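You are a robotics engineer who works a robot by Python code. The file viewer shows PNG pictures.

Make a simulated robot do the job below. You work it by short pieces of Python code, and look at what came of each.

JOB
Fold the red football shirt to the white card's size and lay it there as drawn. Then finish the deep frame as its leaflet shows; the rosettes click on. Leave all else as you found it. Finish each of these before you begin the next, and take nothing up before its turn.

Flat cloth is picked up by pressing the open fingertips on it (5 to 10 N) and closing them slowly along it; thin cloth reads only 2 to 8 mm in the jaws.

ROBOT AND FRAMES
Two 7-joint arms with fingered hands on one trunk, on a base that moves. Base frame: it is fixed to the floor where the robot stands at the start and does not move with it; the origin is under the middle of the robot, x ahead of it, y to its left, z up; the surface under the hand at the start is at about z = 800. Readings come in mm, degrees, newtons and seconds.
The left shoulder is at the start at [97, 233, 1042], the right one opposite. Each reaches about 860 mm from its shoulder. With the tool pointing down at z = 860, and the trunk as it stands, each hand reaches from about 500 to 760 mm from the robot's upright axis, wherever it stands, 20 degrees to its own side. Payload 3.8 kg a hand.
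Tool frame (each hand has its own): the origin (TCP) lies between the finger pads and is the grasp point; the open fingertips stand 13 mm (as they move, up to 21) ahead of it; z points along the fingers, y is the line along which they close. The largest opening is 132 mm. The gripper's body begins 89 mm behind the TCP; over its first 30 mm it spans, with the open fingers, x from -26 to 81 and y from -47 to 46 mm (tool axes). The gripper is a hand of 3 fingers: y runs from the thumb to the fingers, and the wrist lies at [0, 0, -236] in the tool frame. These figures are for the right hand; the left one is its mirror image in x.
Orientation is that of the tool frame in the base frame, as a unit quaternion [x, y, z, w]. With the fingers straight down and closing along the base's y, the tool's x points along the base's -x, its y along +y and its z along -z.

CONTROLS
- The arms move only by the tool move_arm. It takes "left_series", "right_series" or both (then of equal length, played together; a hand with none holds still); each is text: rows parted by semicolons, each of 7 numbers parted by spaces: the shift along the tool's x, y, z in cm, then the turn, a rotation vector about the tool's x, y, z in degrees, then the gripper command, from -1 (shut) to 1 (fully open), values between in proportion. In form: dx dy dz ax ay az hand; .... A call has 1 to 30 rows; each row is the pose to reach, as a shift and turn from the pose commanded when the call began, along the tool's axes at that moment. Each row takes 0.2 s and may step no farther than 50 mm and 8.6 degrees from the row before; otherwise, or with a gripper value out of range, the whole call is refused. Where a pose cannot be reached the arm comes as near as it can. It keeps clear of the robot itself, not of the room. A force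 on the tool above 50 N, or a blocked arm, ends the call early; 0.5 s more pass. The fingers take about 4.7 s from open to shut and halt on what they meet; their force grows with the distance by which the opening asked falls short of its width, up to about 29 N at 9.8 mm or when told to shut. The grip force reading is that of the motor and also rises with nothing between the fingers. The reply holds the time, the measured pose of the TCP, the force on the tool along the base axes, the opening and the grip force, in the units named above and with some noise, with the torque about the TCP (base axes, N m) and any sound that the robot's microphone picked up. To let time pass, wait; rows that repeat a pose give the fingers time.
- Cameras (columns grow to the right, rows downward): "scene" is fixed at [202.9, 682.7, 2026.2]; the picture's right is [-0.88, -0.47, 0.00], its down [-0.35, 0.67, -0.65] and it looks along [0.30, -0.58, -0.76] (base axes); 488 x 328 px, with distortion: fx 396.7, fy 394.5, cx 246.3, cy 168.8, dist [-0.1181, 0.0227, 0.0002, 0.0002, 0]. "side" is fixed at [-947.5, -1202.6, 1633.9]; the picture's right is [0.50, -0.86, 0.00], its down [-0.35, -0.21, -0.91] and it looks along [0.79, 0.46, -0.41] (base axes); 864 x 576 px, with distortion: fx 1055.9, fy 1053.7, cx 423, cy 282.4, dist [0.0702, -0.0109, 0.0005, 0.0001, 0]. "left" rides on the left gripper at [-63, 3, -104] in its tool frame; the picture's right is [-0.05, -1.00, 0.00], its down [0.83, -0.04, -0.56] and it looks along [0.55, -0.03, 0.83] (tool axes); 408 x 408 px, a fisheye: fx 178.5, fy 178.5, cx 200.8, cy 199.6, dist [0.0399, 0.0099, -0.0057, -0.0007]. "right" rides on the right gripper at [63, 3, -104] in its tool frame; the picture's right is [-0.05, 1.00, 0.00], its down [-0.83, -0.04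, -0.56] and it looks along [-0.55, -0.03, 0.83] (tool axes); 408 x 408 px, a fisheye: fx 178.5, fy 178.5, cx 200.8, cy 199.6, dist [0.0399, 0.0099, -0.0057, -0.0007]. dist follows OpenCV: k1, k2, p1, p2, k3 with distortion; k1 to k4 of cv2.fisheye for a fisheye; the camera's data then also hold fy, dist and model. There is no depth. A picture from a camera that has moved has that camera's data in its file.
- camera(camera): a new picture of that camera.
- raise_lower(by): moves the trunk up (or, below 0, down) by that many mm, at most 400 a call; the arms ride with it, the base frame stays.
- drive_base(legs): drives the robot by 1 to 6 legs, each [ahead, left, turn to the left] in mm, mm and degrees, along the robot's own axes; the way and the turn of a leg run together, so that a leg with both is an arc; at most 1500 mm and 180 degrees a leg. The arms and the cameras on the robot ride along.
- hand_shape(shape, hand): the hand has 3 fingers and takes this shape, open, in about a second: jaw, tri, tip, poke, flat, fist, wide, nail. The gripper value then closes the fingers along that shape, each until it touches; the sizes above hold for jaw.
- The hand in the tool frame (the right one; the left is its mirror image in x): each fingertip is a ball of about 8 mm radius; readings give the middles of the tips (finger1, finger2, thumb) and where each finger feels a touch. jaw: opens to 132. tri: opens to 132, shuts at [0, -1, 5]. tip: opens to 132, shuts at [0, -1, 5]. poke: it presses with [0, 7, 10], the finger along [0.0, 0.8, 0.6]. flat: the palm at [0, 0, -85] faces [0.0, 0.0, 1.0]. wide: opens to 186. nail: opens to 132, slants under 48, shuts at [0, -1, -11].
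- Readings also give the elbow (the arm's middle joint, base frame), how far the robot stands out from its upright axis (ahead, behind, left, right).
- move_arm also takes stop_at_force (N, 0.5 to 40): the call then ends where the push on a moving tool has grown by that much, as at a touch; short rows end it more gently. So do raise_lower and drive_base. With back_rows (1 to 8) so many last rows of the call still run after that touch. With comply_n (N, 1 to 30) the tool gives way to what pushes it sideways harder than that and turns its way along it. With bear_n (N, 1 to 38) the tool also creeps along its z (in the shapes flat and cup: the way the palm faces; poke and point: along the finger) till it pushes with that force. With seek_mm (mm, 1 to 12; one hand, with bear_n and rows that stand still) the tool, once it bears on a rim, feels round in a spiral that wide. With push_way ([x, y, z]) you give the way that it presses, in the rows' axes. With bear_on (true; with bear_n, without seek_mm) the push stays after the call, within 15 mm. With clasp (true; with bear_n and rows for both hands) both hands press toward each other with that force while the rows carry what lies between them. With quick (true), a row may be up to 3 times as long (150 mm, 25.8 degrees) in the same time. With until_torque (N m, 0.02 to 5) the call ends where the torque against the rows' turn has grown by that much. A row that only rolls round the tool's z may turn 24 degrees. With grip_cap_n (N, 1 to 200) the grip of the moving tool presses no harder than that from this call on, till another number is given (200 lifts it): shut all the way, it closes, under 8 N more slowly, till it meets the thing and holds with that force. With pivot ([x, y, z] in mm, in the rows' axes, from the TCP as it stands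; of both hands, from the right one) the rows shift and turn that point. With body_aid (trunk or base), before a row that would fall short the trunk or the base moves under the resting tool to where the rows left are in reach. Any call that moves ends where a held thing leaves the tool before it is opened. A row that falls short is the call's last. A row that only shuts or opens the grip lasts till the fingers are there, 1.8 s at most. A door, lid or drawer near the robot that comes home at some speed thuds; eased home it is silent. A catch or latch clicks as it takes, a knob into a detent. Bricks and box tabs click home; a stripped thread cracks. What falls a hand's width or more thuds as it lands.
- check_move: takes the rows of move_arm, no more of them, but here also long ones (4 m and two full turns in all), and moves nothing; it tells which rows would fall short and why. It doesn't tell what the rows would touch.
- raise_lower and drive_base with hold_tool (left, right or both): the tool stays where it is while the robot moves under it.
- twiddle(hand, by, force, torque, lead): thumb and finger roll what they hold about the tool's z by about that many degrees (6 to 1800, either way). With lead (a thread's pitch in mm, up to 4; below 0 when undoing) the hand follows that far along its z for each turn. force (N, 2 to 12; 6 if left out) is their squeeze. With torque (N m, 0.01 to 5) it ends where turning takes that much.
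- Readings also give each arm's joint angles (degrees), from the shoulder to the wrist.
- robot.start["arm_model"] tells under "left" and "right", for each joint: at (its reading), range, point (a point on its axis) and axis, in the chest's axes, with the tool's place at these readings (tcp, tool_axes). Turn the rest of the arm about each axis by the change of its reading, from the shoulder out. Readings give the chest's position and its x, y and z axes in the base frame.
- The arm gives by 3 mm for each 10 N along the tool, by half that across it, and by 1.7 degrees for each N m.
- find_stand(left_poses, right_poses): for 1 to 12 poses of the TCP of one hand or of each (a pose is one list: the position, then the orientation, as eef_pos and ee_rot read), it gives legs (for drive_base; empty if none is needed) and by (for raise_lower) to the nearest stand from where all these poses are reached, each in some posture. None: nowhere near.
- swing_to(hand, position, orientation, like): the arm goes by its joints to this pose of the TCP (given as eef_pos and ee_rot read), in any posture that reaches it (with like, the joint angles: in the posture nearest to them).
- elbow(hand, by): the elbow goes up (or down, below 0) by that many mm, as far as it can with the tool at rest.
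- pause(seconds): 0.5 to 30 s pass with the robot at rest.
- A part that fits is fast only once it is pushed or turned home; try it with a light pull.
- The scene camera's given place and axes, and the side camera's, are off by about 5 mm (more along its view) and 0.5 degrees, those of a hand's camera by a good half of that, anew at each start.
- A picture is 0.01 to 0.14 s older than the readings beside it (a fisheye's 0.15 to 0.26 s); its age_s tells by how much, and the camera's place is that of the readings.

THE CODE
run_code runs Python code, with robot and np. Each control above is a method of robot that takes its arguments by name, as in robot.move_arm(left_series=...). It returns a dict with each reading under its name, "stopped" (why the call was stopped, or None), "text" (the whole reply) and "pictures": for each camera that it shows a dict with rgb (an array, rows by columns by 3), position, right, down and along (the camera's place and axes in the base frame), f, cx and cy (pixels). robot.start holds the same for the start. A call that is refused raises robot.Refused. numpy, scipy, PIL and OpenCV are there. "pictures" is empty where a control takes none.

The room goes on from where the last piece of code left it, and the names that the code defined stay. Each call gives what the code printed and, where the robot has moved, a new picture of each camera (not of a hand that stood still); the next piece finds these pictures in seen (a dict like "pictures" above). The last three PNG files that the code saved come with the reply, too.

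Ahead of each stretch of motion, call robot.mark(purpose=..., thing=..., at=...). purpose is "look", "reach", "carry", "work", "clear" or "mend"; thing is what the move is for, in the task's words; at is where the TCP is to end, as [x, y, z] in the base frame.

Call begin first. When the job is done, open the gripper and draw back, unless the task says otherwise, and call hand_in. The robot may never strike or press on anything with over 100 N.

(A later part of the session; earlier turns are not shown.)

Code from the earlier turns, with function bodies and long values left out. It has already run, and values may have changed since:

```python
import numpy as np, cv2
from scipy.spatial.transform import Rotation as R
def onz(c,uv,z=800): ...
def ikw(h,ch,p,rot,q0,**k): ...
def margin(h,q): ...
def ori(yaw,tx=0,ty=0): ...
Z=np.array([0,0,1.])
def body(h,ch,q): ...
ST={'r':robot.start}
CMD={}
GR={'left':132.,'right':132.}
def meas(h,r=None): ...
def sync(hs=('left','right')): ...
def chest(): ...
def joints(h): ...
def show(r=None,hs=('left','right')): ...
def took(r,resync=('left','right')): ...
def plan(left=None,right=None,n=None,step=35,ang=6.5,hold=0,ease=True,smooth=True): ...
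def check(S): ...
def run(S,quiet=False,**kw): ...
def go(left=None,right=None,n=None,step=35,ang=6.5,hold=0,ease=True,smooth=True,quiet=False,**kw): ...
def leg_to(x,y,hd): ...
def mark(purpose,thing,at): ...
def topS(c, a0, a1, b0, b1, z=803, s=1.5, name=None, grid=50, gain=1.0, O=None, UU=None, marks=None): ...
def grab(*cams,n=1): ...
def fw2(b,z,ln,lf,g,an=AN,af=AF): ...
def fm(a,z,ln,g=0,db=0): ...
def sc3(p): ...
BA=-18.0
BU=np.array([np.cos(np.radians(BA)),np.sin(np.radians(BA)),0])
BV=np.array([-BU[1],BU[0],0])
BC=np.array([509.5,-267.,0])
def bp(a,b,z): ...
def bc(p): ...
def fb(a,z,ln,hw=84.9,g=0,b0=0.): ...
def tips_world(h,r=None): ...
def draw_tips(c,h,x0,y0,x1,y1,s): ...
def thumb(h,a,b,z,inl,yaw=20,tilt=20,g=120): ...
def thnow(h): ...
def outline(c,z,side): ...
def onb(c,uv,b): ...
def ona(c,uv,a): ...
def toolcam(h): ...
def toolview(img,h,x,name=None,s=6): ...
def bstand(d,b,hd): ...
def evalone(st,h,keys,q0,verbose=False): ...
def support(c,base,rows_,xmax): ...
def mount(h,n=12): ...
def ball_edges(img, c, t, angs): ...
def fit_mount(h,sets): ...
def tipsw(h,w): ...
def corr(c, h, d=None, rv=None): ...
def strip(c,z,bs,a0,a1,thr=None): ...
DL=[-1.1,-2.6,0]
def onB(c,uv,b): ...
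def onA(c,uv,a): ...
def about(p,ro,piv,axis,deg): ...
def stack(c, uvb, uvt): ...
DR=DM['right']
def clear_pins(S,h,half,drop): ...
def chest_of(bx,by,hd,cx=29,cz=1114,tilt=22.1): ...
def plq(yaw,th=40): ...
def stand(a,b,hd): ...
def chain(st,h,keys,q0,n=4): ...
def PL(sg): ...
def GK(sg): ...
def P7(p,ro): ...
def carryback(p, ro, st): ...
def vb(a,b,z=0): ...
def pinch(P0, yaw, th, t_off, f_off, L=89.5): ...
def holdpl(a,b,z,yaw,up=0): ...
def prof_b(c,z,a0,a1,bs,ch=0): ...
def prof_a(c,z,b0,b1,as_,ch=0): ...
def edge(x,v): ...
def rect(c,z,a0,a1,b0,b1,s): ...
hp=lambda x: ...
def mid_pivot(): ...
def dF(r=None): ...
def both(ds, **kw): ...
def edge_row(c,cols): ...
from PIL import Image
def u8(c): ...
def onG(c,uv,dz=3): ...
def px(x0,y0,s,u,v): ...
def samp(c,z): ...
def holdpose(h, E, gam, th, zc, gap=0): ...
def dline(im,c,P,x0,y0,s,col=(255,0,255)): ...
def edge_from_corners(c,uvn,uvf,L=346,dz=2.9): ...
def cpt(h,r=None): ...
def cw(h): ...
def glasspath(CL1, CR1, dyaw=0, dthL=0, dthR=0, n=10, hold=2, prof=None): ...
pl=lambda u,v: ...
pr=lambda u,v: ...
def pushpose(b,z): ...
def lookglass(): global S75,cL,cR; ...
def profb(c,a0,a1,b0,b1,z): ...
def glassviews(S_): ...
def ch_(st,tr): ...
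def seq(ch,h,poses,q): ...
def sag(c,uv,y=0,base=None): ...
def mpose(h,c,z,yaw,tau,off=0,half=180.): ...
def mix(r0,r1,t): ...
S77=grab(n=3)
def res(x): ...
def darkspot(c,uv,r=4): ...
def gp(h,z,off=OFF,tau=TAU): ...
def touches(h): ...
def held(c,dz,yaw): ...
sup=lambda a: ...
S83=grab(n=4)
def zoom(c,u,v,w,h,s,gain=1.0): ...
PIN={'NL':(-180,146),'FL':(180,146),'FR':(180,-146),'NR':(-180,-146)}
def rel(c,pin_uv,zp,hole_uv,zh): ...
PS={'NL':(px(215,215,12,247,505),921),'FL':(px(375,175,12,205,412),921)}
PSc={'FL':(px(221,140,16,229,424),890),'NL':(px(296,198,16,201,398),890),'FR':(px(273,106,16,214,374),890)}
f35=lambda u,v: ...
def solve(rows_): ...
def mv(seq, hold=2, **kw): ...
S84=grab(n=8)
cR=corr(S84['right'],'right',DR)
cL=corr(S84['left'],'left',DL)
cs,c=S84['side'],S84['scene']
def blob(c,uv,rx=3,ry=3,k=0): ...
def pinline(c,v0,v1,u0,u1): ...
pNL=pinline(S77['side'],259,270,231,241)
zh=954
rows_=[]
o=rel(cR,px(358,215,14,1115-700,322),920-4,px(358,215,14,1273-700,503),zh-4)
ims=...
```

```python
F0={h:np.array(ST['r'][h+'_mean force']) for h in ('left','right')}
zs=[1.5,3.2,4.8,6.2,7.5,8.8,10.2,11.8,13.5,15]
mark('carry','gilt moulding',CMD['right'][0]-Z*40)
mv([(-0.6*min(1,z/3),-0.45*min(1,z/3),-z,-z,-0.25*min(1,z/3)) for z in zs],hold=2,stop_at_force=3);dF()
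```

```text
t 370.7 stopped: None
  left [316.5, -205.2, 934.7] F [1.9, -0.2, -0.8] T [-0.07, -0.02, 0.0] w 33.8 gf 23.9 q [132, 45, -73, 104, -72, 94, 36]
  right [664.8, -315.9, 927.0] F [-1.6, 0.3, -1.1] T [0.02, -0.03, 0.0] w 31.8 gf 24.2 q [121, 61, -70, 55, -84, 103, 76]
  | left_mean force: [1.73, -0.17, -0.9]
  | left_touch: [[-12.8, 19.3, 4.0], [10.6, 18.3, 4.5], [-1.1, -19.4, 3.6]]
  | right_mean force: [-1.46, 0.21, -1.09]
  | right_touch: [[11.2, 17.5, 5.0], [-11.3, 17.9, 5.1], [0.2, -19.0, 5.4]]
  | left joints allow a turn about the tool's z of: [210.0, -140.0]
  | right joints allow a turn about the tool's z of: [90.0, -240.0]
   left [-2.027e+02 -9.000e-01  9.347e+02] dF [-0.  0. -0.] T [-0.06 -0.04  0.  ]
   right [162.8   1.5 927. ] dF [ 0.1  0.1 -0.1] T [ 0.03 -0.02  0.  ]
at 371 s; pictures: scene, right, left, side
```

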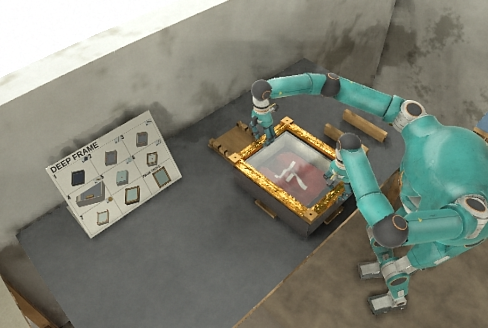

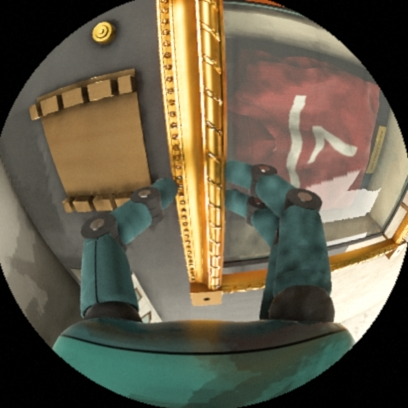

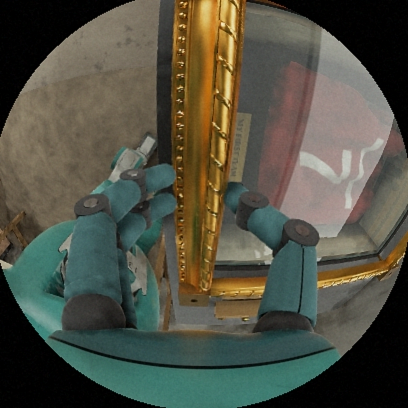

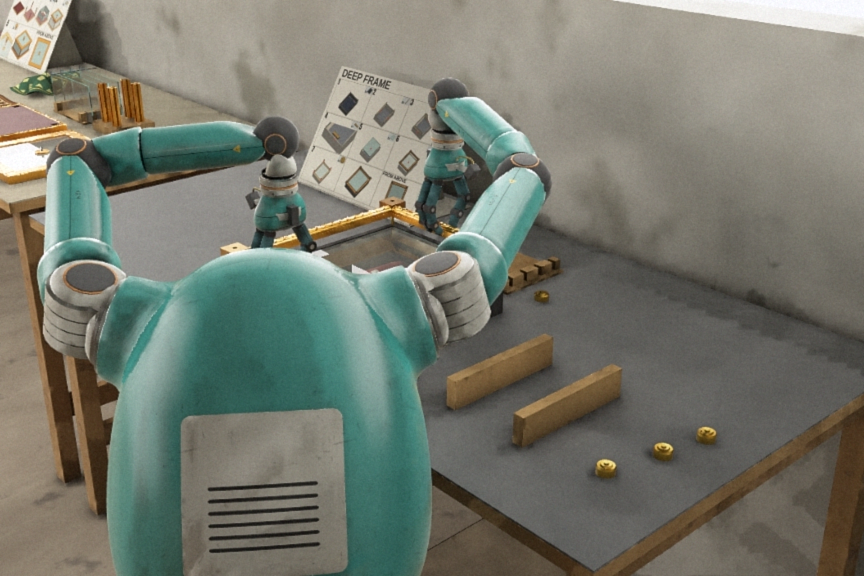

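```python
zs=[2.5,6,10,14,17.5,20.5,22.5,24,25.2,26.4,27.6,28.8]
mv([(0,0,-z,-z,0) for z in zs],hold=1,stop_at_force=3);dF()
for h in ('left','right'): print(h,touches(h))
S85=grab(n=3);cR=corr(S85['right'],'right',DR);cL=corr(S85['left'],'left',DL);cs,c=S85['side'],S85['scene']
Image.fromarray(np.hstack([zoom(cL,160,260,70,70,10,1.5),zoom(cR,175,260,70,70,10,1.0)])).save('a.png')
Image.fromarray(np.hstack([zoom(cL,358,235,50,55,14,1.3),zoom(cR,358,215,50,55,14,1.0)])).save('b.png')
```

```text
** ended off plan
t 373.8 stopped: stopped in row 13 (right hand): the force on the tool changed by as much as was asked; the commanded pose now lies on the row's line, as far along as the tool got
  left [316.1, -205.0, 907.9] F [0.9, 0.1, 0.4] T [-0.06, -0.06, 0.0] w 33.8 gf 23.9 q [130, 45, -74, 106, -74, 92, 37]
  right [664.4, -315.6, 901.4] F [-0.3, 0.0, 1.1] T [0.0, 0.04, 0.02] w 32.0 gf 23.8 q [118, 61, -70, 57, -84, 100, 77]
  | left_touch: [[-11.7, 18.6, 4.3], [10.8, 18.3, 5.7], [-0.6, -19.3, 3.4]]
  | right_touch: [[11.9, 18.1, 4.7], [-12.4, 18.2, 4.7], [-0.1, -19.1, 5.3]]
  | left joints allow a turn about the tool's z of: [210.0, -140.0]
  | right joints allow a turn about the tool's z of: [90.0, -240.0]
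  | stopped in row 13 (right hand): the force on the tool changed by as much as was asked; the commanded pose now lies on the row's line, as far along as the tool got
   left [-2.031e+02 -8.000e-01  9.079e+02] dF [-0.9  0.   1.3] T [-0.04 -0.08  0.  ]
   right [162.3   1.6 901.4] dF [1.3 0.3 2.1] T [-0.01  0.04  0.02]
left [array([-221.7,   10.8,  903.6]), array([-221.4,  -11.7,  902.3]), array([-1.838e+02, -2.000e-01,  9.045e+02])]
right [array([144.1, -10.3, 897.6]), array([143.9,  14. , 897.6]), array([181.2,   1.8, 895.2])]
at 374 s; pictures: scene, right, left, side, a.png, b.png
```

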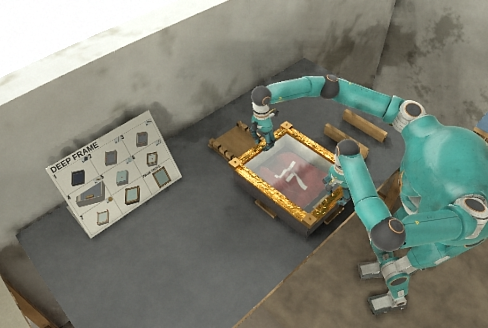

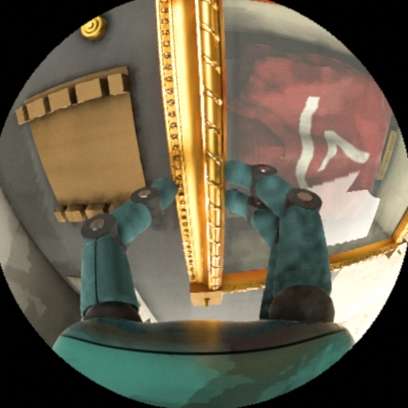

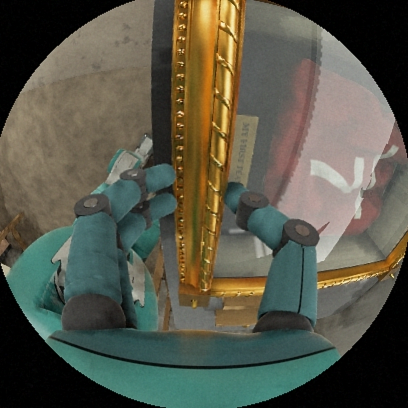

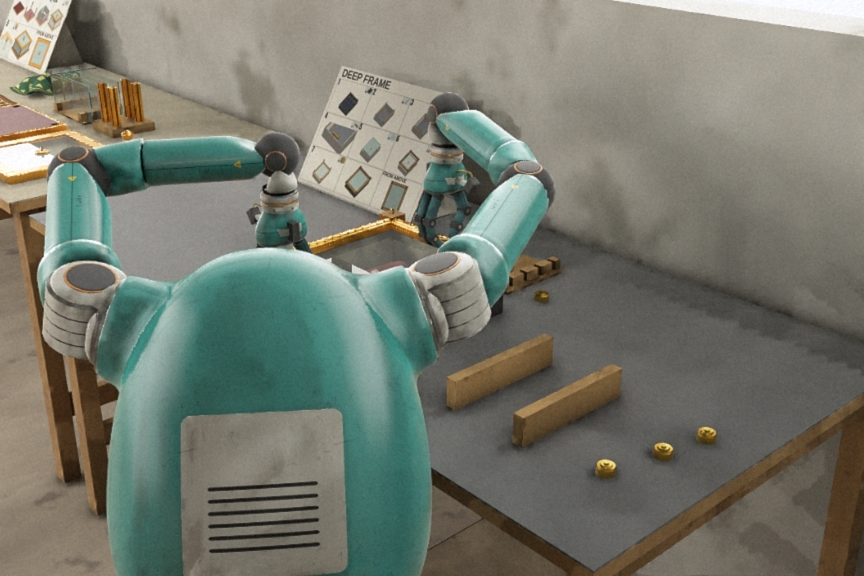

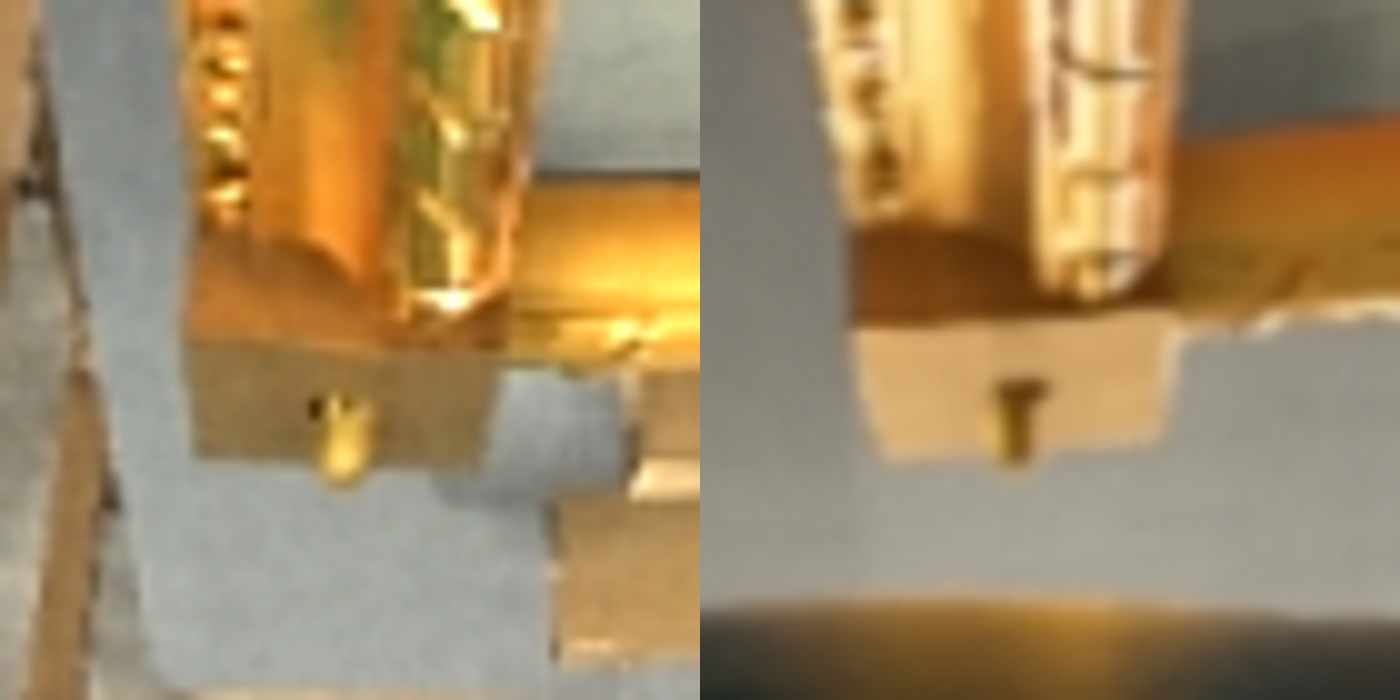

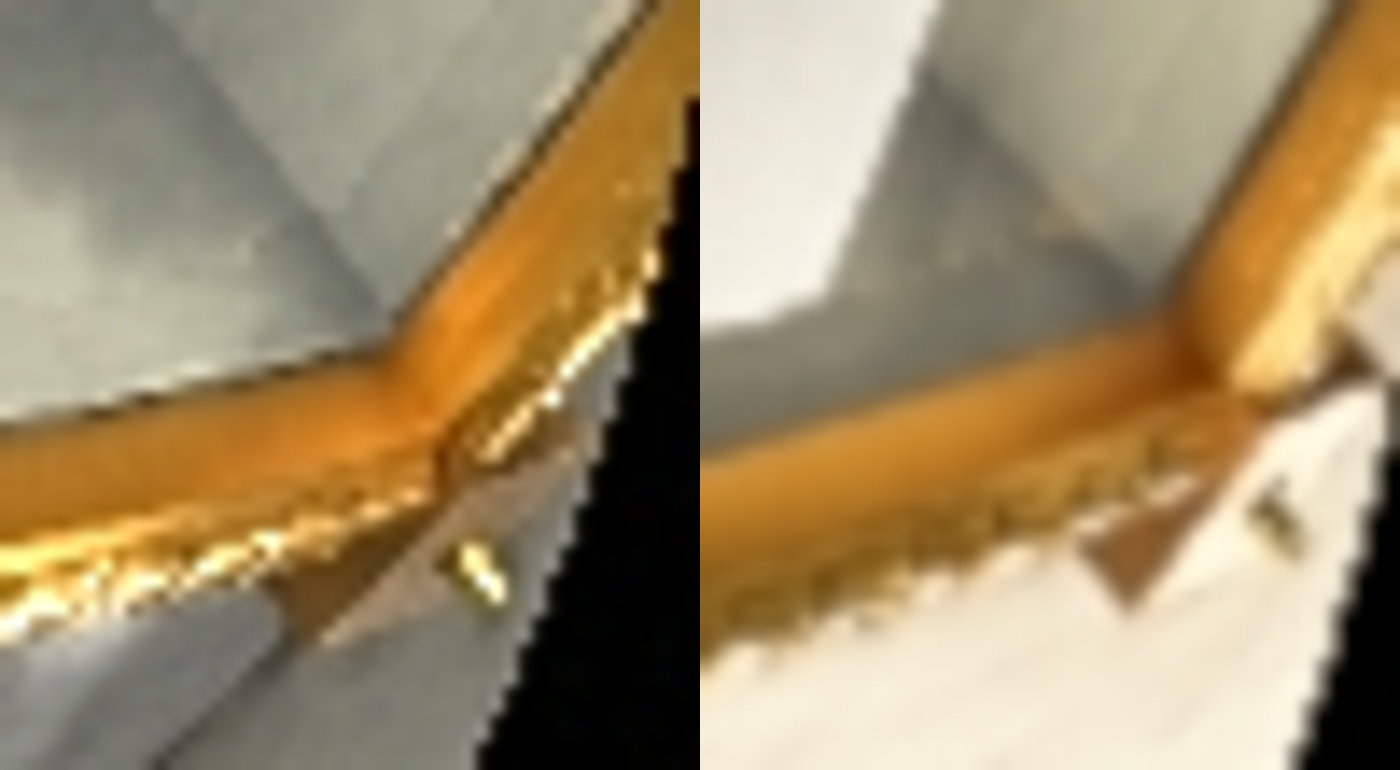

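```python
cs=S83['side']
Image.fromarray(np.hstack([zoom(cs,585,445,40,40,16,1.1),zoom(cs,643,430,40,40,16,1.1)])).save('a.png')
ROS={'R1':(-92,-598),'R2':(0,-624),'R3':(80,-640),'R4':(257,-162)};PN={'FR':(162.5,-144.5),'FL':(162.5,147.5),'NL':(-197.5,146),'NR':(-197.5,-146)}
r=ST['r'];bx,by,bh=r['robot x, y, heading'];print(bc([bx,by,0]),bh-BA)
for nm,ch in (('now',chest()),('-240',ch_(stand(-463,-240,54),'mid')),('-220/45',ch_(stand(-455,-200,45),'mid')),('-260/60',ch_(stand(-468,-260,62),'mid'))):
    print(nm)
    for k,(a,b) in {**ROS,**PN}.items():
        o=seq(ch,'right',[(bp(a,b,z),ori(BA+90)) for z in ((900,812) if k[0]=='R' else (975,925))],joints('right'))
        bd=body('right',ch,o[1][0]);print('  ',k,np.round(o[0][0]).astype(int).tolist(),np.round(o[1][0]).astype(int).tolist(),'e %.0f %.0f'%(o[0][1],o[1][1]),'elbow',bc(bd[1]))
```

```text
[-463.2 -344.9    0. ] 53.2
now
   R1 [116, 145, -88, 142, -65, 113, 77] [-9, 145, -98, 142, 71, 46, -117] e 111 40 elbow [  24.7 -446.8 1225.8]
   R2 [116, 145, -92, 129, -78, 108, 57] [59, 145, -97, 129, -71, 42, 41] e 119 74 elbow [ -58.2 -596.1 1240. ]
   R3 [-9, 145, -90, 93, 38, 71, -62] [2, 145, -91, 114, 51, 44, -80] e 56 24 elbow [  12.4 -463.2 1238.8]
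   R4 [115, 87, -77, 70, -80, 95, 64] [106, 86, -80, 73, -79, 83, 65] e 0 0 elbow [ 104.9 -417.8 1077.2]
   FR [126, 89, -76, 87, -75, 104, 82] [122, 90, -80, 91, -75, 96, 82] e 0 0 elbow [  94.8 -433.3 1123.3]
   FL [134, 29, -78, 4, -90, 102, 58] [130, 28, -79, 4, -88, 98, 58] e 56 49 elbow [ -53.3 -132.7 1102.7]
   NL [141, 24, -81, 56, -71, 98, 116] [139, 26, -86, 61, -69, 91, 118] e 0 0 elbow [ -81.7 -129.2 1144.5]
   NR [143, 67, -72, 132, -55, 90, 152] [141, 66, -79, 137, -62, 83, 153] e 0 0 elbow [  55.7 -303.6 1184.5]
-240
   R1 [95, 145, -87, 142, -76, 100, 62] [11, 142, -126, 132, -119, -46, 60] e 185 0 elbow [  -1.7 -390.9 1244.2]
   R2 [-4, 145, -93, 103, 24, 51, -56] [3, 139, -112, 117, 56, 51, -100] e 79 0 elbow [  18.1 -383.4 1225.1]
   R3 [5, 144, -113, 98, 42, 65, -79] [-2, 136, -102, 102, 52, 55, -85] e 0 0 elbow [  34.5 -387.8 1202.6]
   R4 [104, 105, -69, 83, -76, 94, 59] [94, 104, -73, 86, -76, 80, 60] e 0 0 elbow [  85.1 -402.1 1095.2]
   FR [113, 108, -63, 100, -72, 105, 77] [105, 109, -64, 104, -73, 96, 77] e 0 0 elbow [  68.7 -425.7 1122.3]
   FL [133, 50, -84, 35, -80, 104, 68] [129, 54, -88, 44, -76, 97, 72] e 0 0 elbow [  44.7 -124.1 1119. ]
   NL [142, 44, -80, 92, -66, 94, 134] [140, 44, -85, 96, -68, 87, 135] e 0 0 elbow [  -7.7  -85.  1166.7]
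   NR [121, 65, -33, 142, -42, 107, 170] [109, 59, -34, 142, -50, 110, 170] e 17 33 elbow [  80.5 -169.1 1054.4]
-220/45
   R1 [99, 145, -94, 142, -83, 98, 54] [-11, 143, -104, 131, -112, -53, 57] e 154 0 elbow [  16.9 -376.2 1216.8]
   R2 [-59, 145, -90, 111, 76, 96, -110] [-25, 143, -89, 115, 67, 60, -105] e 3 0 elbow [  40.1 -361.1 1185.3]
   R3 [-39, 145, -92, 96, 67, 84, -90] [-20, 140, -85, 99, 57, 59, -86] e 0 0 elbow [  37.1 -378.  1186. ]
   R4 [111, 96, -72, 82, -78, 95, 59] [102, 95, -76, 85, -79, 82, 60] e 0 0 elbow [  82.3 -402.1 1083.6]
   FR [120, 99, -69, 99, -72, 105, 76] [116, 101, -72, 104, -74, 97, 76] e 0 0 elbow [  65.7 -424.1 1118.2]
   FL [134, 42, -83, 34, -79, 103, 67] [131, 45, -88, 43, -75, 96, 71] e 0 0 elbow [  40.7 -122.5 1120.3]
   NL [143, 37, -78, 92, -65, 93, 133] [142, 37, -84, 96, -67, 86, 134] e 0 0 elbow [ -10.   -86.8 1170.9]
   NR [121, 56, -32, 142, -42, 108, 170] [111, 50, -34, 142, -50, 112, 170] e 18 34 elbow [  77.5 -168.9 1047. ]
-260/60
   R1 [75, 145, -97, 142, -80, 83, 64] [10, 131, -138, 130, -112, -56, 53] e 170 0 elbow [  36.9 -377.7 1204.2]
   R2 [78, 145, -88, 142, -85, 87, 68] [32, 141, -138, 114, 44, 45, -93] e 206 0 elbow [  -7.9 -399.1 1245.4]
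   R3 [25, 143, -132, 95, 34, 62, -75] [7, 129, -120, 100, 56, 59, -88] e 0 0 elbow [  48.  -377.4 1188. ]
   R4 [95, 115, -68, 85, -72, 90, 57] [86, 114, -73, 88, -70, 74, 57] e 0 0 elbow [  78.2 -390.8 1119.7]
   FR [102, 119, -57, 101, -68, 102, 75] [92, 122, -58, 105, -68, 90, 74] e 0 0 elbow [  53.6 -422.7 1148.4]
   FL [131, 63, -84, 43, -79, 104, 72] [128, 66, -88, 51, -76, 97, 75] e 0 0 elbow [  57.2 -129.4 1120.4]
   NL [140, 53, -81, 95, -66, 95, 136] [138, 53, -86, 100, -68, 87, 137] e 0 0 elbow [   1.5  -77.2 1163.5]
   NR [118, 74, -31, 142, -39, 107, 170] [104, 67, -29, 142, -47, 111, 170] e 23 40 elbow [  84.  -160.3 1052. ]
at 374 s; pictures: a.png
```

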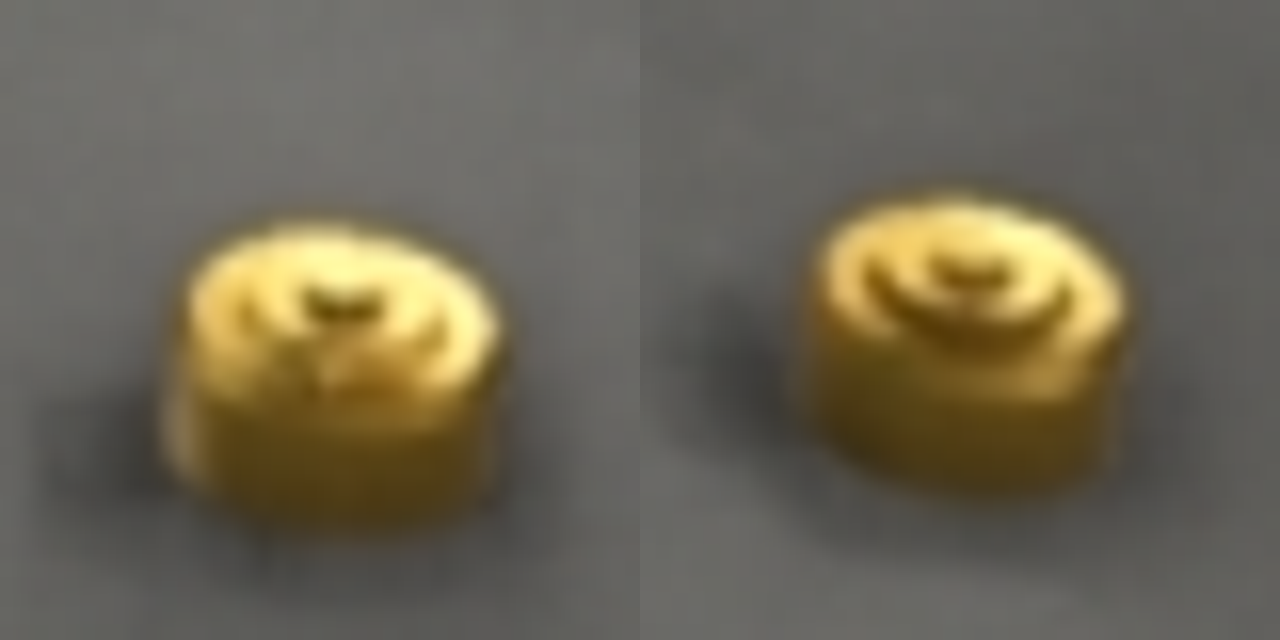

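```python
def tryst(st,tr,names,yaws={}):
    ch=ch_(st,tr);out=[];worst=99
    for k in names:
        a,b=({**ROS,**PN})[k];q0=[120,70,-80,80,-75,85,40]
        o=seq(ch,'right',[(bp(a,b,z),ori(BA+yaws.get(k,70))) for z in ((930,815) if k[0]=='R' else (965,928))],q0)
        m=min(margin('right',x[0])[:6].min() for x in o);e=max(x[1] for x in o)
        if e>1: m=-e
        worst=min(worst,m);out.append('%s:%d'%(k,m))
    return worst,' '.join(out)
res_=[]
for tr in ('mid','hi'):
  for hd in (0,10,20,30):
    for b0 in (-40,-90,-140,-190):
        a0=-268-(sup(hd)+28 if tr=='mid' else sup(hd)-38+32)
        w,t=tryst(stand(a0,b0,hd),tr,['R1','R2','R3','FR','FL','NL']);res_.append((w,tr,round(a0),b0,hd,t))
for x_ in sorted(res_,key=lambda x:-x[0])[:8]: print(x_)
res_=[]
for tr in ('mid',):
  for hd in (10,18,26,34):
    for b0 in (-160,-200,-240,-280,-320):
      for ex in (0,40):
        a0=-268-sup(hd)-30-ex
        w,t=tryst(stand(a0,b0,hd),tr,['R1','R2','R3','FR','NR','NL']);res_.append((w,tr,round(a0),b0,hd,t))
for x_ in sorted(res_,key=lambda x:-x[0])[:6]: print(x_)
```

```text
(np.float64(2.086335300966084), 'mid', -436, -40, 30, 'R1:3 R2:2 R3:6 FR:13 FL:18 NL:17')
(np.float64(-6.157080467759298), 'hi', -391, -40, 10, 'R1:-6 R2:16 R3:31 FR:29 FL:24 NL:27')
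(np.float64(-8.99024227161183), 'mid', -425, -40, 10, 'R1:-8 R2:14 R3:18 FR:18 FL:9 NL:17')
(np.float64(-12.054981114942652), 'hi', -391, -90, 10, 'R1:-10 R2:15 R3:29 FR:29 FL:-12 NL:27')
(np.float64(-13.28180706956283), 'mid', -436, -90, 30, 'R1:-11 R2:-13 R3:2 FR:14 FL:17 NL:18')
(np.float64(-14.736935438677381), 'hi', -388, -40, 0, 'R1:15 R2:31 R3:31 FR:29 FL:-14 NL:26')
(np.float64(-28.419596972626568), 'mid', -425, -90, 10, 'R1:-8 R2:13 R3:19 FR:18 FL:-28 NL:16')
(np.float64(-33.022468998455246), 'mid', -422, -40, 0, 'R1:13 R2:19 R3:16 FR:19 FL:-33 NL:16')
(np.float64(9.605669747092804), 'mid', -467, -200, 10, 'R1:9 R2:21 R3:17 FR:17 NR:14 NL:14')
(np.float64(6.743156626564883), 'mid', -467, -160, 10, 'R1:6 R2:21 R3:17 FR:18 NR:8 NL:16')
(np.float64(2.159217615594031), 'mid', -427, -200, 10, 'R1:2 R2:17 R3:19 FR:19 NR:11 NL:13')
(np.float64(2.0), 'mid', -427, -160, 10, 'R1:2 R2:15 R3:19 FR:19 NR:4 NL:15')
(np.float64(2.0), 'mid', -470, -240, 18, 'R1:2 R2:13 R3:20 FR:17 NR:16 NL:14')
(np.float64(-3.889709709576968), 'mid', -427, -240, 10, 'R1:-3 R2:18 R3:18 FR:18 NR:17 NL:-2')
at 374 s; pictures: none, as the robot has not moved
```

```python
def try2(st,tr,yR=70,yL=100,verbose=False):
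    ch=ch_(st,tr);out=[];worst=99
    for h,names,yw in (('right',['R1','R2','R3','FR','NR','NL'],yR),('left',['R4','FL'],yL)):
        for k in names:
            a,b=({**ROS,**PN})[k];q0=[120,60,-80,70,-75,85,40]
            o=seq(ch,h,[(bp(a,b,z),ori(BA+yw)) for z in ((880,815) if k[0]=='R' else (960,928))],q0)
            m=min(margin(h,x[0])[:6].min() for x in o);e=max(x[1] for x in o)
            if e>1: m=-e
            worst=min(worst,m);out.append('%s:%d'%(k,m))
            if verbose: print(h,k,[np.round(x[0]).astype(int).tolist() for x in o],'elbow',bc(body(h,ch,o[1][0])[1]))
    return worst,' '.join(out)
res_=[]
for tr,a0 in (('mid',-422),('hi',-392)):
  for hd in (-6,-2,2):
    for b0 in (-150,-180,-210,-240):
        w,t=try2(stand(a0,b0,hd),tr);res_.append((round(w),tr,a0,b0,hd,t))
for x_ in sorted(res_,key=lambda x:-x[0])[:10]: print(x_)
```

```text
(8, 'mid', -422, -150, -6, 'R1:16 R2:26 R3:24 FR:18 NR:13 NL:7 R4:22 FL:15')
(5, 'mid', -422, -180, -2, 'R1:10 R2:27 R3:24 FR:18 NR:15 NL:4 R4:21 FL:15')
(5, 'hi', -392, -150, -6, 'R1:15 R2:36 R3:37 FR:28 NR:7 NL:4 R4:31 FL:27')
(5, 'hi', -392, -150, -2, 'R1:13 R2:33 R3:38 FR:28 NR:5 NL:8 R4:19 FL:27')
(2, 'mid', -422, -180, -6, 'R1:12 R2:26 R3:24 FR:17 NR:18 NL:2 R4:22 FL:14')
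(2, 'hi', -392, -180, -2, 'R1:9 R2:29 R3:38 FR:28 NR:10 NL:2 R4:30 FL:27')
(-1, 'mid', -422, -210, 2, 'R1:5 R2:24 R3:25 FR:18 NR:18 NL:-1 R4:8 FL:15')
(-3, 'mid', -422, -150, -2, 'R1:14 R2:27 R3:24 FR:19 NR:10 NL:11 R4:-3 FL:16')
(-3, 'hi', -392, -180, 2, 'R1:7 R2:26 R3:40 FR:29 NR:8 NL:5 R4:-2 FL:27')
(-7, 'mid', -422, -210, -2, 'R1:7 R2:27 R3:25 FR:17 NR:18 NL:-6 R4:22 FL:14')
at 374 s; pictures: none, as the robot has not moved
```

```python
c=corr(S83['right'],'right',DR);print('R4',[bc(onz(c,(398/3.5-.5,139/3.5-.5),z)) for z in (808,813)])
c=corr(S77['left'],'left',DL);print('R4 left',bc(onz(c,(524/2-.5,137/2-.5),820)))
sync();qb=R.from_euler('z',bh,degrees=True);park=np.array([bx,by,0])+qb.apply([270,470,965])
ch=chest()
for yw in (0,20,40,60,80):
    q,e,a=ikw('left',ch,park,ori(BA+90+yw),joints('left'),it=60,null=0.08);print(yw,np.round(q),round(e,1))
print(bc(park))
```

```text
R4 [array([ 265. , -158.2,  808. ]), array([ 263.2, -156.4,  813. ])]
R4 left [ 262.7 -157.4  820. ]
0 [105. 144. -63. 126. -59.  94. -41.] 0.0
20 [105. 144. -63. 126. -59.  94. -21.] 0.0
40 [105. 144. -63. 126. -59.  95.  -1.] 0.0
60 [105. 144. -63. 126. -59.  95.  19.] 0.0
80 [106. 144. -63. 126. -59.  95.  39.] 0.0
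[-677.8  152.8  965. ]
at 374 s; pictures: none, as the robot has not moved
```

```python
park=np.array([bx,by,0])+qb.apply([330,500,965]);rV=ori(BA+90)
mark('clear','gilt moulding',CMD['right'][0]+Z*45)
pl0,rl0=CMD['left'];pr0,rr0=CMD['right']
run({'left':[(pl0+Z*z,rl0,52) for z in (0,0,0.8)],'right':[(pr0+Z*z,rr0,52) for z in (0,0,0.8)]},quiet=True);print(ST['r']['left_grip_width'],ST['r']['right_grip_width'])
S=plan(left=[(pl0+vb(-2,1,45),rl0,52),(pl0+vb(-170,70,62),rl0,52),(park,rl0,52)],
       right=[(pr0+vb(2,-2,45),rr0,52),(bp(235,-80,942),rV,52),(bp(263.5,-156.5,868),rV,52)],step=40,hold=2)
for a,b in zip(S['left'],S['right']): print(bc(a[0]),bc(b[0]))
r=check(S)
```

```text
52.0 51.8
[-2.033e+02 -7.000e-01  9.252e+02] [162.6   1.4 919.4]
[-2.049e+02  1.000e-01  9.522e+02] [ 1.642e+02 -2.000e-01  9.461e+02]
[-217.3    5.1  959. ] [171.6  -7.4 946.2]
[-247.4   17.1  963.9] [187.3 -23.  945.6]
[-287.8   33.3  967.3] [206.4 -42.9 944.7]
[-331.2   51.1  969.2] [223.7 -62.8 943.5]
[-370.    67.8  969.9] [234.5 -78.9 942.1]
[-402.9   82.9  969.9] [239.2 -90.7 939.9]
[-435.6   98.3  969.9] [ 243.6 -102.2  935.9]
[-468.3  114.   969.7] [ 247.8 -113.1  930.2]
[-500.8  130.   969.5] [ 251.6 -123.3  923. ]
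[-533.2  146.5  969.1] [ 255.  -132.6  914.5]
[-565.4  163.3  968.5] [ 258.  -140.7  904.8]
[-597.5  180.5  967.7] [ 260.4 -147.5  894. ]
[-629.4  198.1  966.6] [ 262.2 -152.7  882.4]
[-654.4  212.2  965.6] [ 263.2 -155.6  872.6]
[-665.9  218.8  965. ] [ 263.5 -156.5  868. ]
[-665.9  218.8  965. ] [ 263.5 -156.5  868. ]
[-665.9  218.8  965. ] [ 263.5 -156.5  868. ]
check: every row is in reach
left fingertips at the last pose, as now bent (base frame): [[-84.0, 169.0, 960.0], [-92.0, 146.0, 960.0], [-22.0, 137.0, 961.0]]
right fingertips at the last pose, as now bent (base frame): [[676.0, -498.0, 862.0], [683.0, -475.0, 862.0], [745.0, -508.0, 863.0]]
at 376 s; pictures: scene, right, left, side
```

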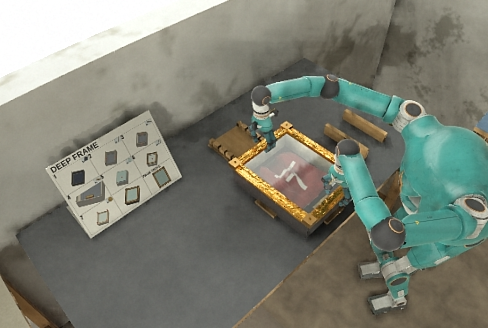

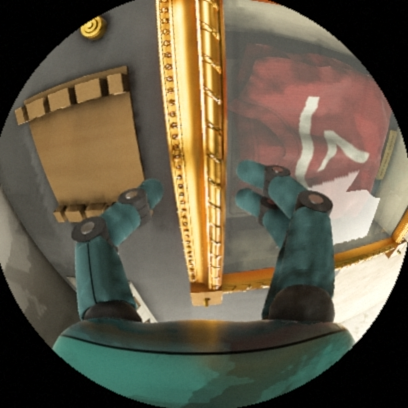

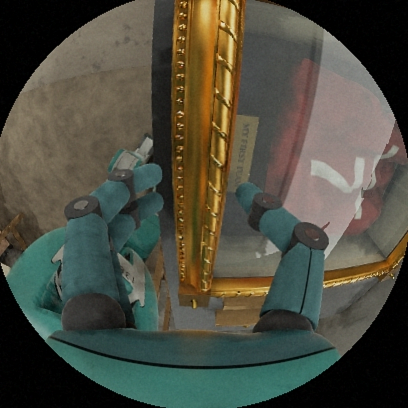

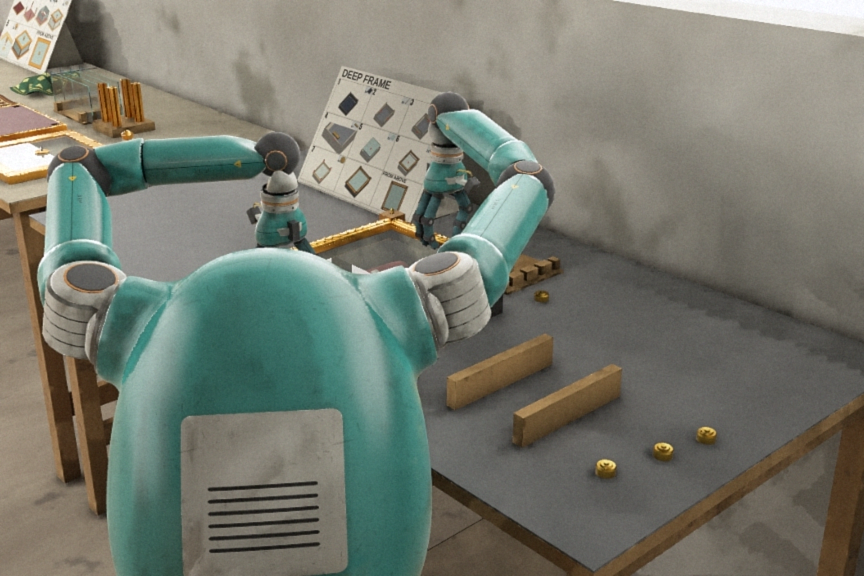

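```python
mark('reach','rosette',bp(263.5,-156.5,812))
run(S);F0={h:np.array(ST['r'][h+'_mean force']) for h in ('left','right')}
S86=grab('right',n=3);cR=corr(S86['right'],'right',DR)
def rosview(c,a,b,z,w=40,s=8,name=None,gain=1.0): return topS(c,a-w,a+w,b-w,b+w,z=z,s=s,O=BC,UU=BU,grid=10,gain=gain,name=name)
Image.fromarray(np.hstack([np.array(rosview(cR,263,-157,z)) for z in (796,810)])).save('a.png')
```

```text
t 379.4 stopped: None
  left [-56.1, 147.5, 965.0] F [0.1, 0.2, -0.1] T [-0.03, 0.03, -0.02] w 52.2 gf 0.0 q [115, 131, -71, 114, -67, 101, -40]
  right [711.6, -497.1, 867.2] F [0.5, -0.3, 0.5] T [0.07, 0.1, 0.0] w 51.8 gf 0.0 q [106, 84, -69, 69, -83, 94, 63]
  | left_mean force: [-0.04, 0.44, -0.04]
  | right_mean force: [0.14, -0.38, 0.65]
  | left joints allow a turn about the tool's z of: [130.0, -230.0]
  | right joints allow a turn about the tool's z of: [110.0, -230.0]
at 379 s; pictures: scene, right, left, side, a.png
```

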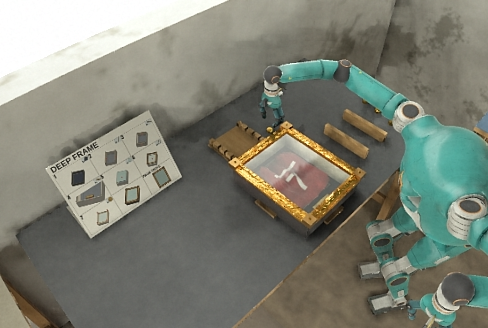

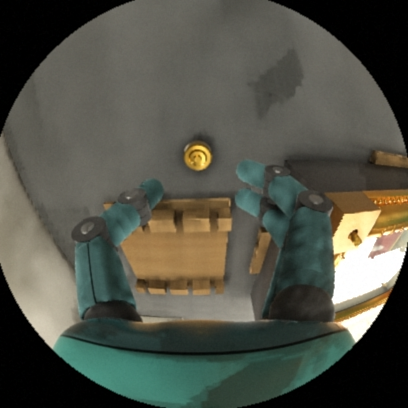

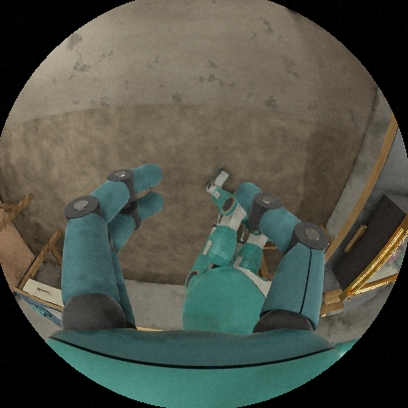

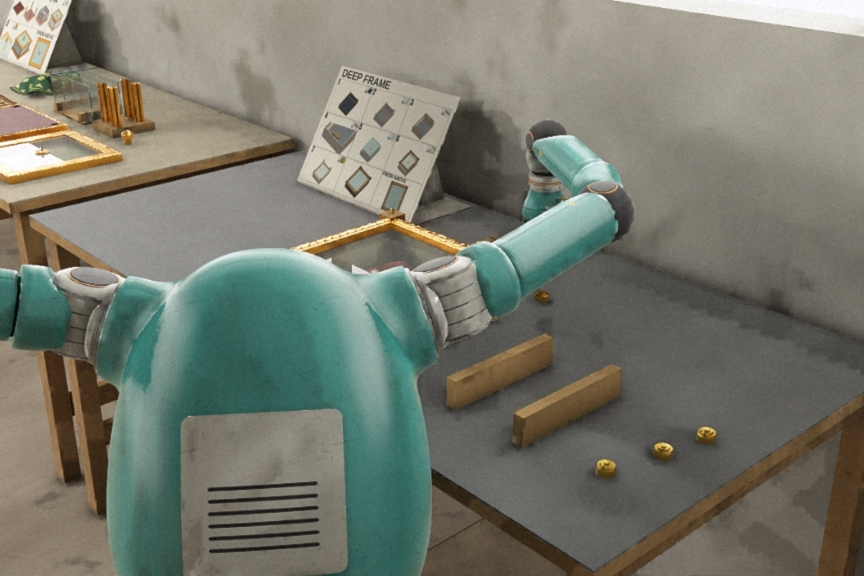

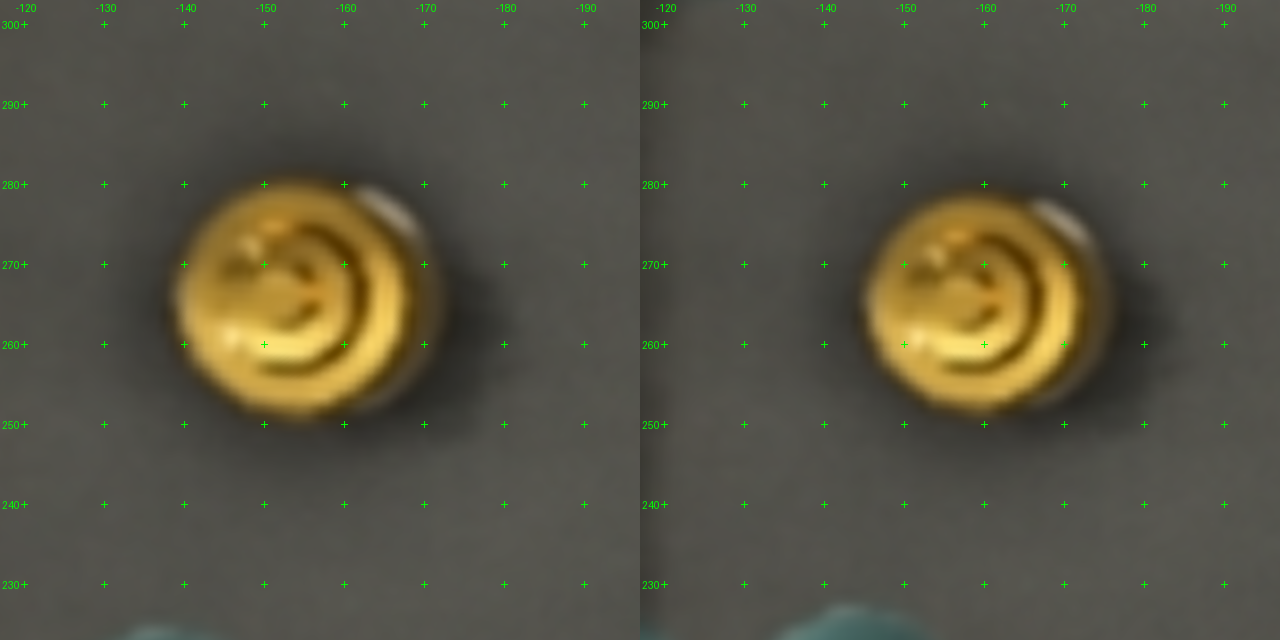

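```python
def pickros(a,b,ro,ztab,n=6):
    p=bp(a,b,ztab+17.5)+2*ro.apply([0,1,0])
    r=go(right=[(p,ro,40)],n=n,quiet=True)
    run({'right':[(p,ro,40)]*3},bear_n=2.5,quiet=True);print('down',bc(meas('right')[0]),touches('right'),ST['r']['right_ft_force'])
    run({'right':[(CMD['right'][0],CMD['right'][1],5)]*4},bear_n=2,grip_cap_n=26,quiet=True);show(ST['r'],('right',))
    print(touches('right'),[bc(t) for t in tips_world('right')],ST['r']['right_fingertips'])
mark('reach','rosette',bp(263.2,-158.5,811))
pickros(265.2,-158.5,rV,795.5)
```

```text
down [ 263.  -158.4  811.1] [None, None, None] [-0.1, -0.1, 0.8]
t 384.1 stopped: None
  right [710.7, -498.7, 810.0] F [0.2, -0.8, 2.7] T [0.11, 0.0, 0.0] w 19.2 gf 18.1 q [100, 84, -70, 71, -83, 87, 64]
  | left_mean force: [0.13, 0.18, -0.21]
  | right_mean force: [0.25, -0.63, 1.84]
  | right_touch: [[9.9, 12.4, 4.0], [-7.7, 12.6, 5.0], [-1.3, -12.2, 4.5]]
  | right joints allow a turn about the tool's z of: [100.0, -230.0]
[array([ 250.6, -168.1,  806. ]), array([ 250.3, -150.5,  805. ]), array([ 275.2, -156.8,  805.5])] [array([ 245.2, -170.6,  804.4]), array([ 246.5, -146.8,  805.5]), array([ 280.5, -158. ,  805.5])] [[12.4, 17.8, 5.6], [-11.4, 16.4, 4.5], [-0.1, -17.5, 4.5]]
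at 384 s; pictures: scene, right, side
```

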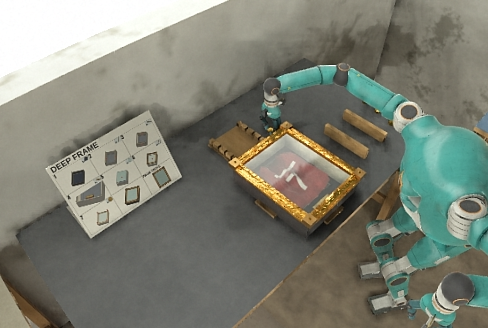

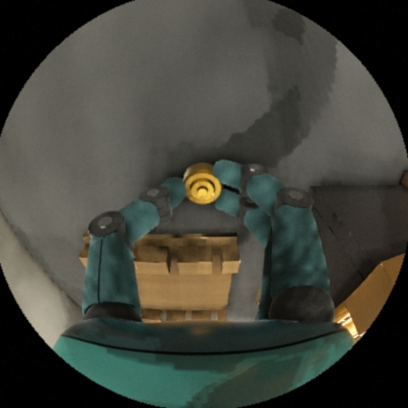

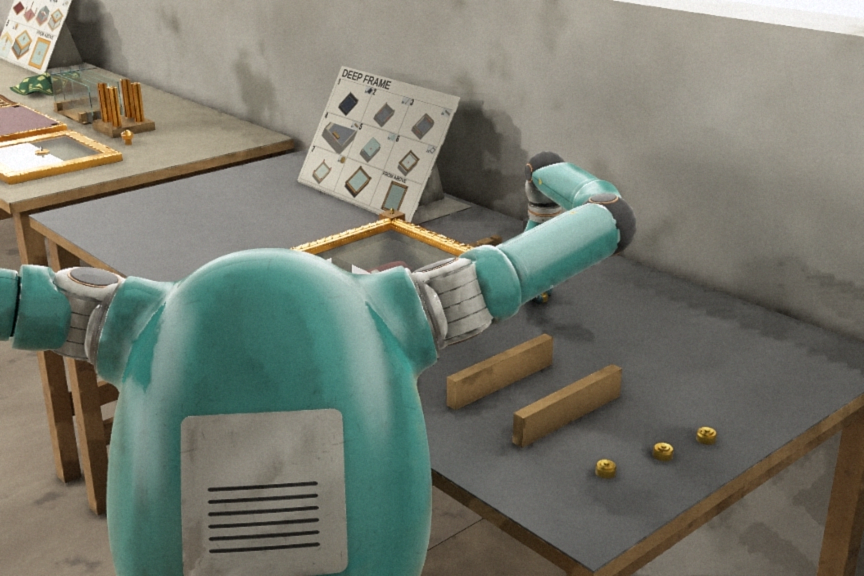

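```python
S87=grab('right',n=3);P87=meas('right');cR=corr(S87['right'],'right',DR)
Image.fromarray(np.hstack([np.array(rosview(cR,262,-159,z,w=25,s=12)) for z in (795.3,808)])).save('a.png')
st1=stand(-457,-215,48);bx,by,bh=ST['r']['robot x, y, heading']
ch=ch_(st1,'mid');print([np.round(x[0]).astype(int).tolist() for x in seq(ch,'right',[(bp(164,147,z),rV) for z in (955,922)],joints('right'))])
pH,rH=carryback(bp(164,146.5,958),rV,st1);print(bc(pH))
sync(('right',));p0=CMD['right'][0]
S=plan(right=[(p0+vb(2,2,60),rV,5),(p0+vb(-4,35,140),mix(rV,rH,0.3),5),(pH,rH,5)],step=36)
for b in S['right']: print(bc(b[0]))
r=check(S)
```

```text
[[131, 46, -82, 38, -80, 102, 69], [130, 48, -87, 43, -76, 97, 71]]
[122.5  71.4 958. ]
[ 263.4 -158.   822.6]
[ 264.3 -157.1  849.6]
[ 265.2 -154.5  883.9]
[ 263.7 -142.7  923.8]
[ 259.8 -125.9  949. ]
[ 252.9 -108.1  952. ]
[241.7 -87.1 953.9]
[226.3 -62.9 955.5]
[207.  -35.5 956.6]
[183.9  -4.9 957.4]
[157.3  28.8 957.8]
[133.9  57.5 958. ]
[122.5  71.4 958. ]
check: every row is in reach
right fingertips at the last pose, as now bent (base frame): [[630.0, -245.0, 953.0], [635.0, -222.0, 953.0], [667.0, -241.0, 954.0]]
at 384 s; pictures: scene, side, a.png
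```

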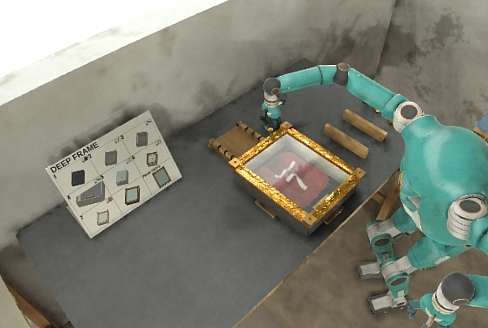

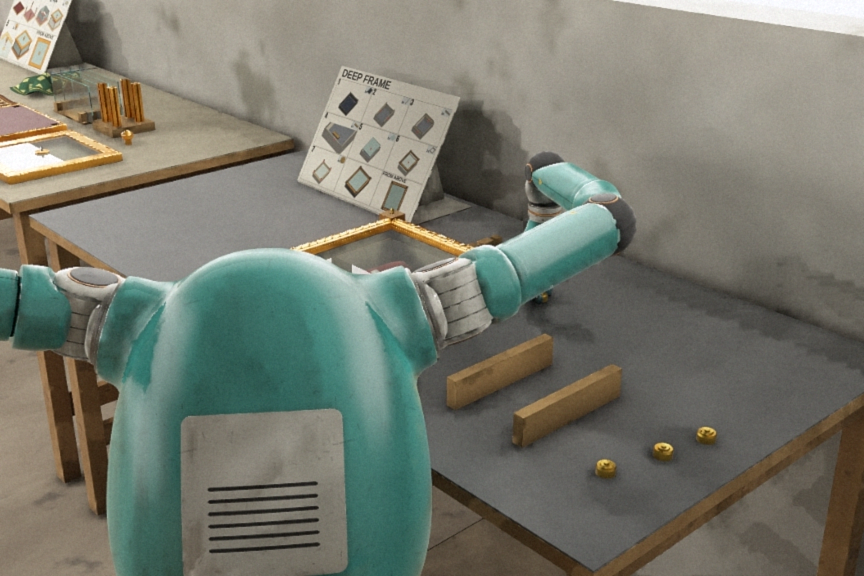

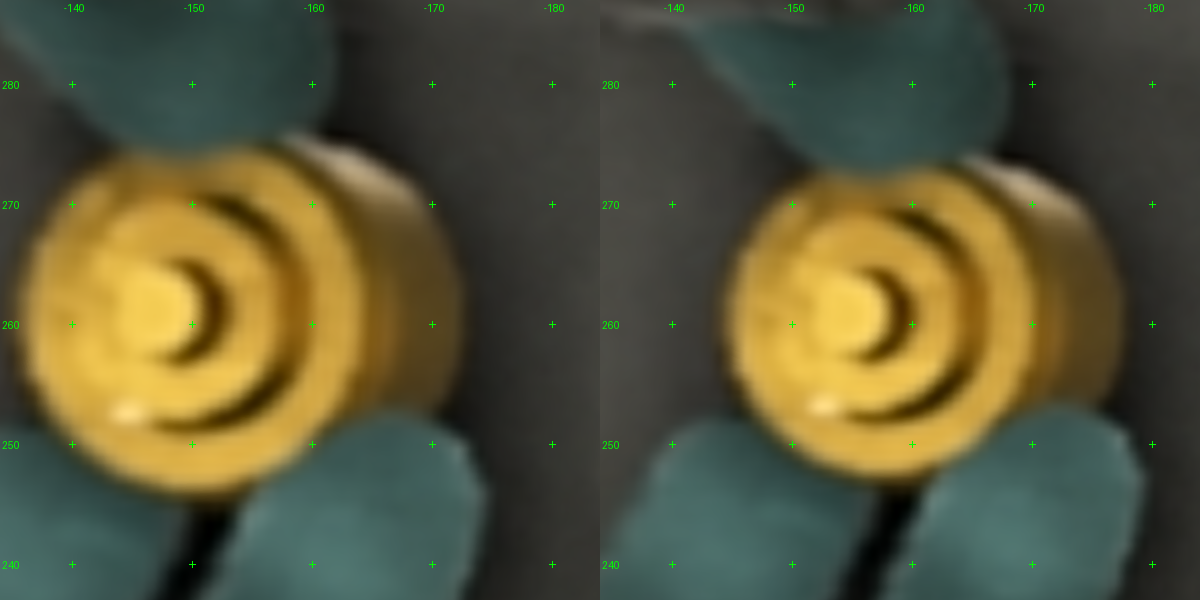

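```python
RT=np.array([0.9,2.3,14.7])
mark('carry','rosette',bp(164.8,148,922))
r=run(S,quiet=True);print(r['stopped'],r['right_touch'],r['right_grasp_force'])
if not r['stopped']:
    r=took(robot.drive_base(legs=[leg_to(*st1)]));show(r,('right',));print(r['robot x, y, heading'],st1,bc(CMD['right'][0]))
    r=took(robot.pause(seconds=0.5))
    S88=grab('right',n=3);cR=corr(S88['right'],'right',DR)
    Image.fromarray(np.hstack([np.array(rosview(cR,162,147,z,w=35,s=10)) for z in (910.3,919)])).save('a.png')
```

```text
None [[9.6, 13.0, 3.7], [-7.9, 13.1, 5.2], [-1.9, -12.6, 3.7]] 17.9
t 388.9 stopped: None
  right [709.4, -179.1, 957.9] F [0.0, -0.6, 0.3] T [0.12, 0.02, 0.01] w 19.2 gf 18.2 q [127, 45, -68, 37, -91, 106, 70]
  | right_touch: [[8.5, 12.9, 4.4], [-8.2, 12.6, 5.6], [-1.1, -12.3, 5.0]]
[8.1, -331.6, 29.8] (8.428518262501129, -330.2563845741071, 30.0) [163.  145.4 957.9]
at 389 s; pictures: scene, right, left, side, a.png
```

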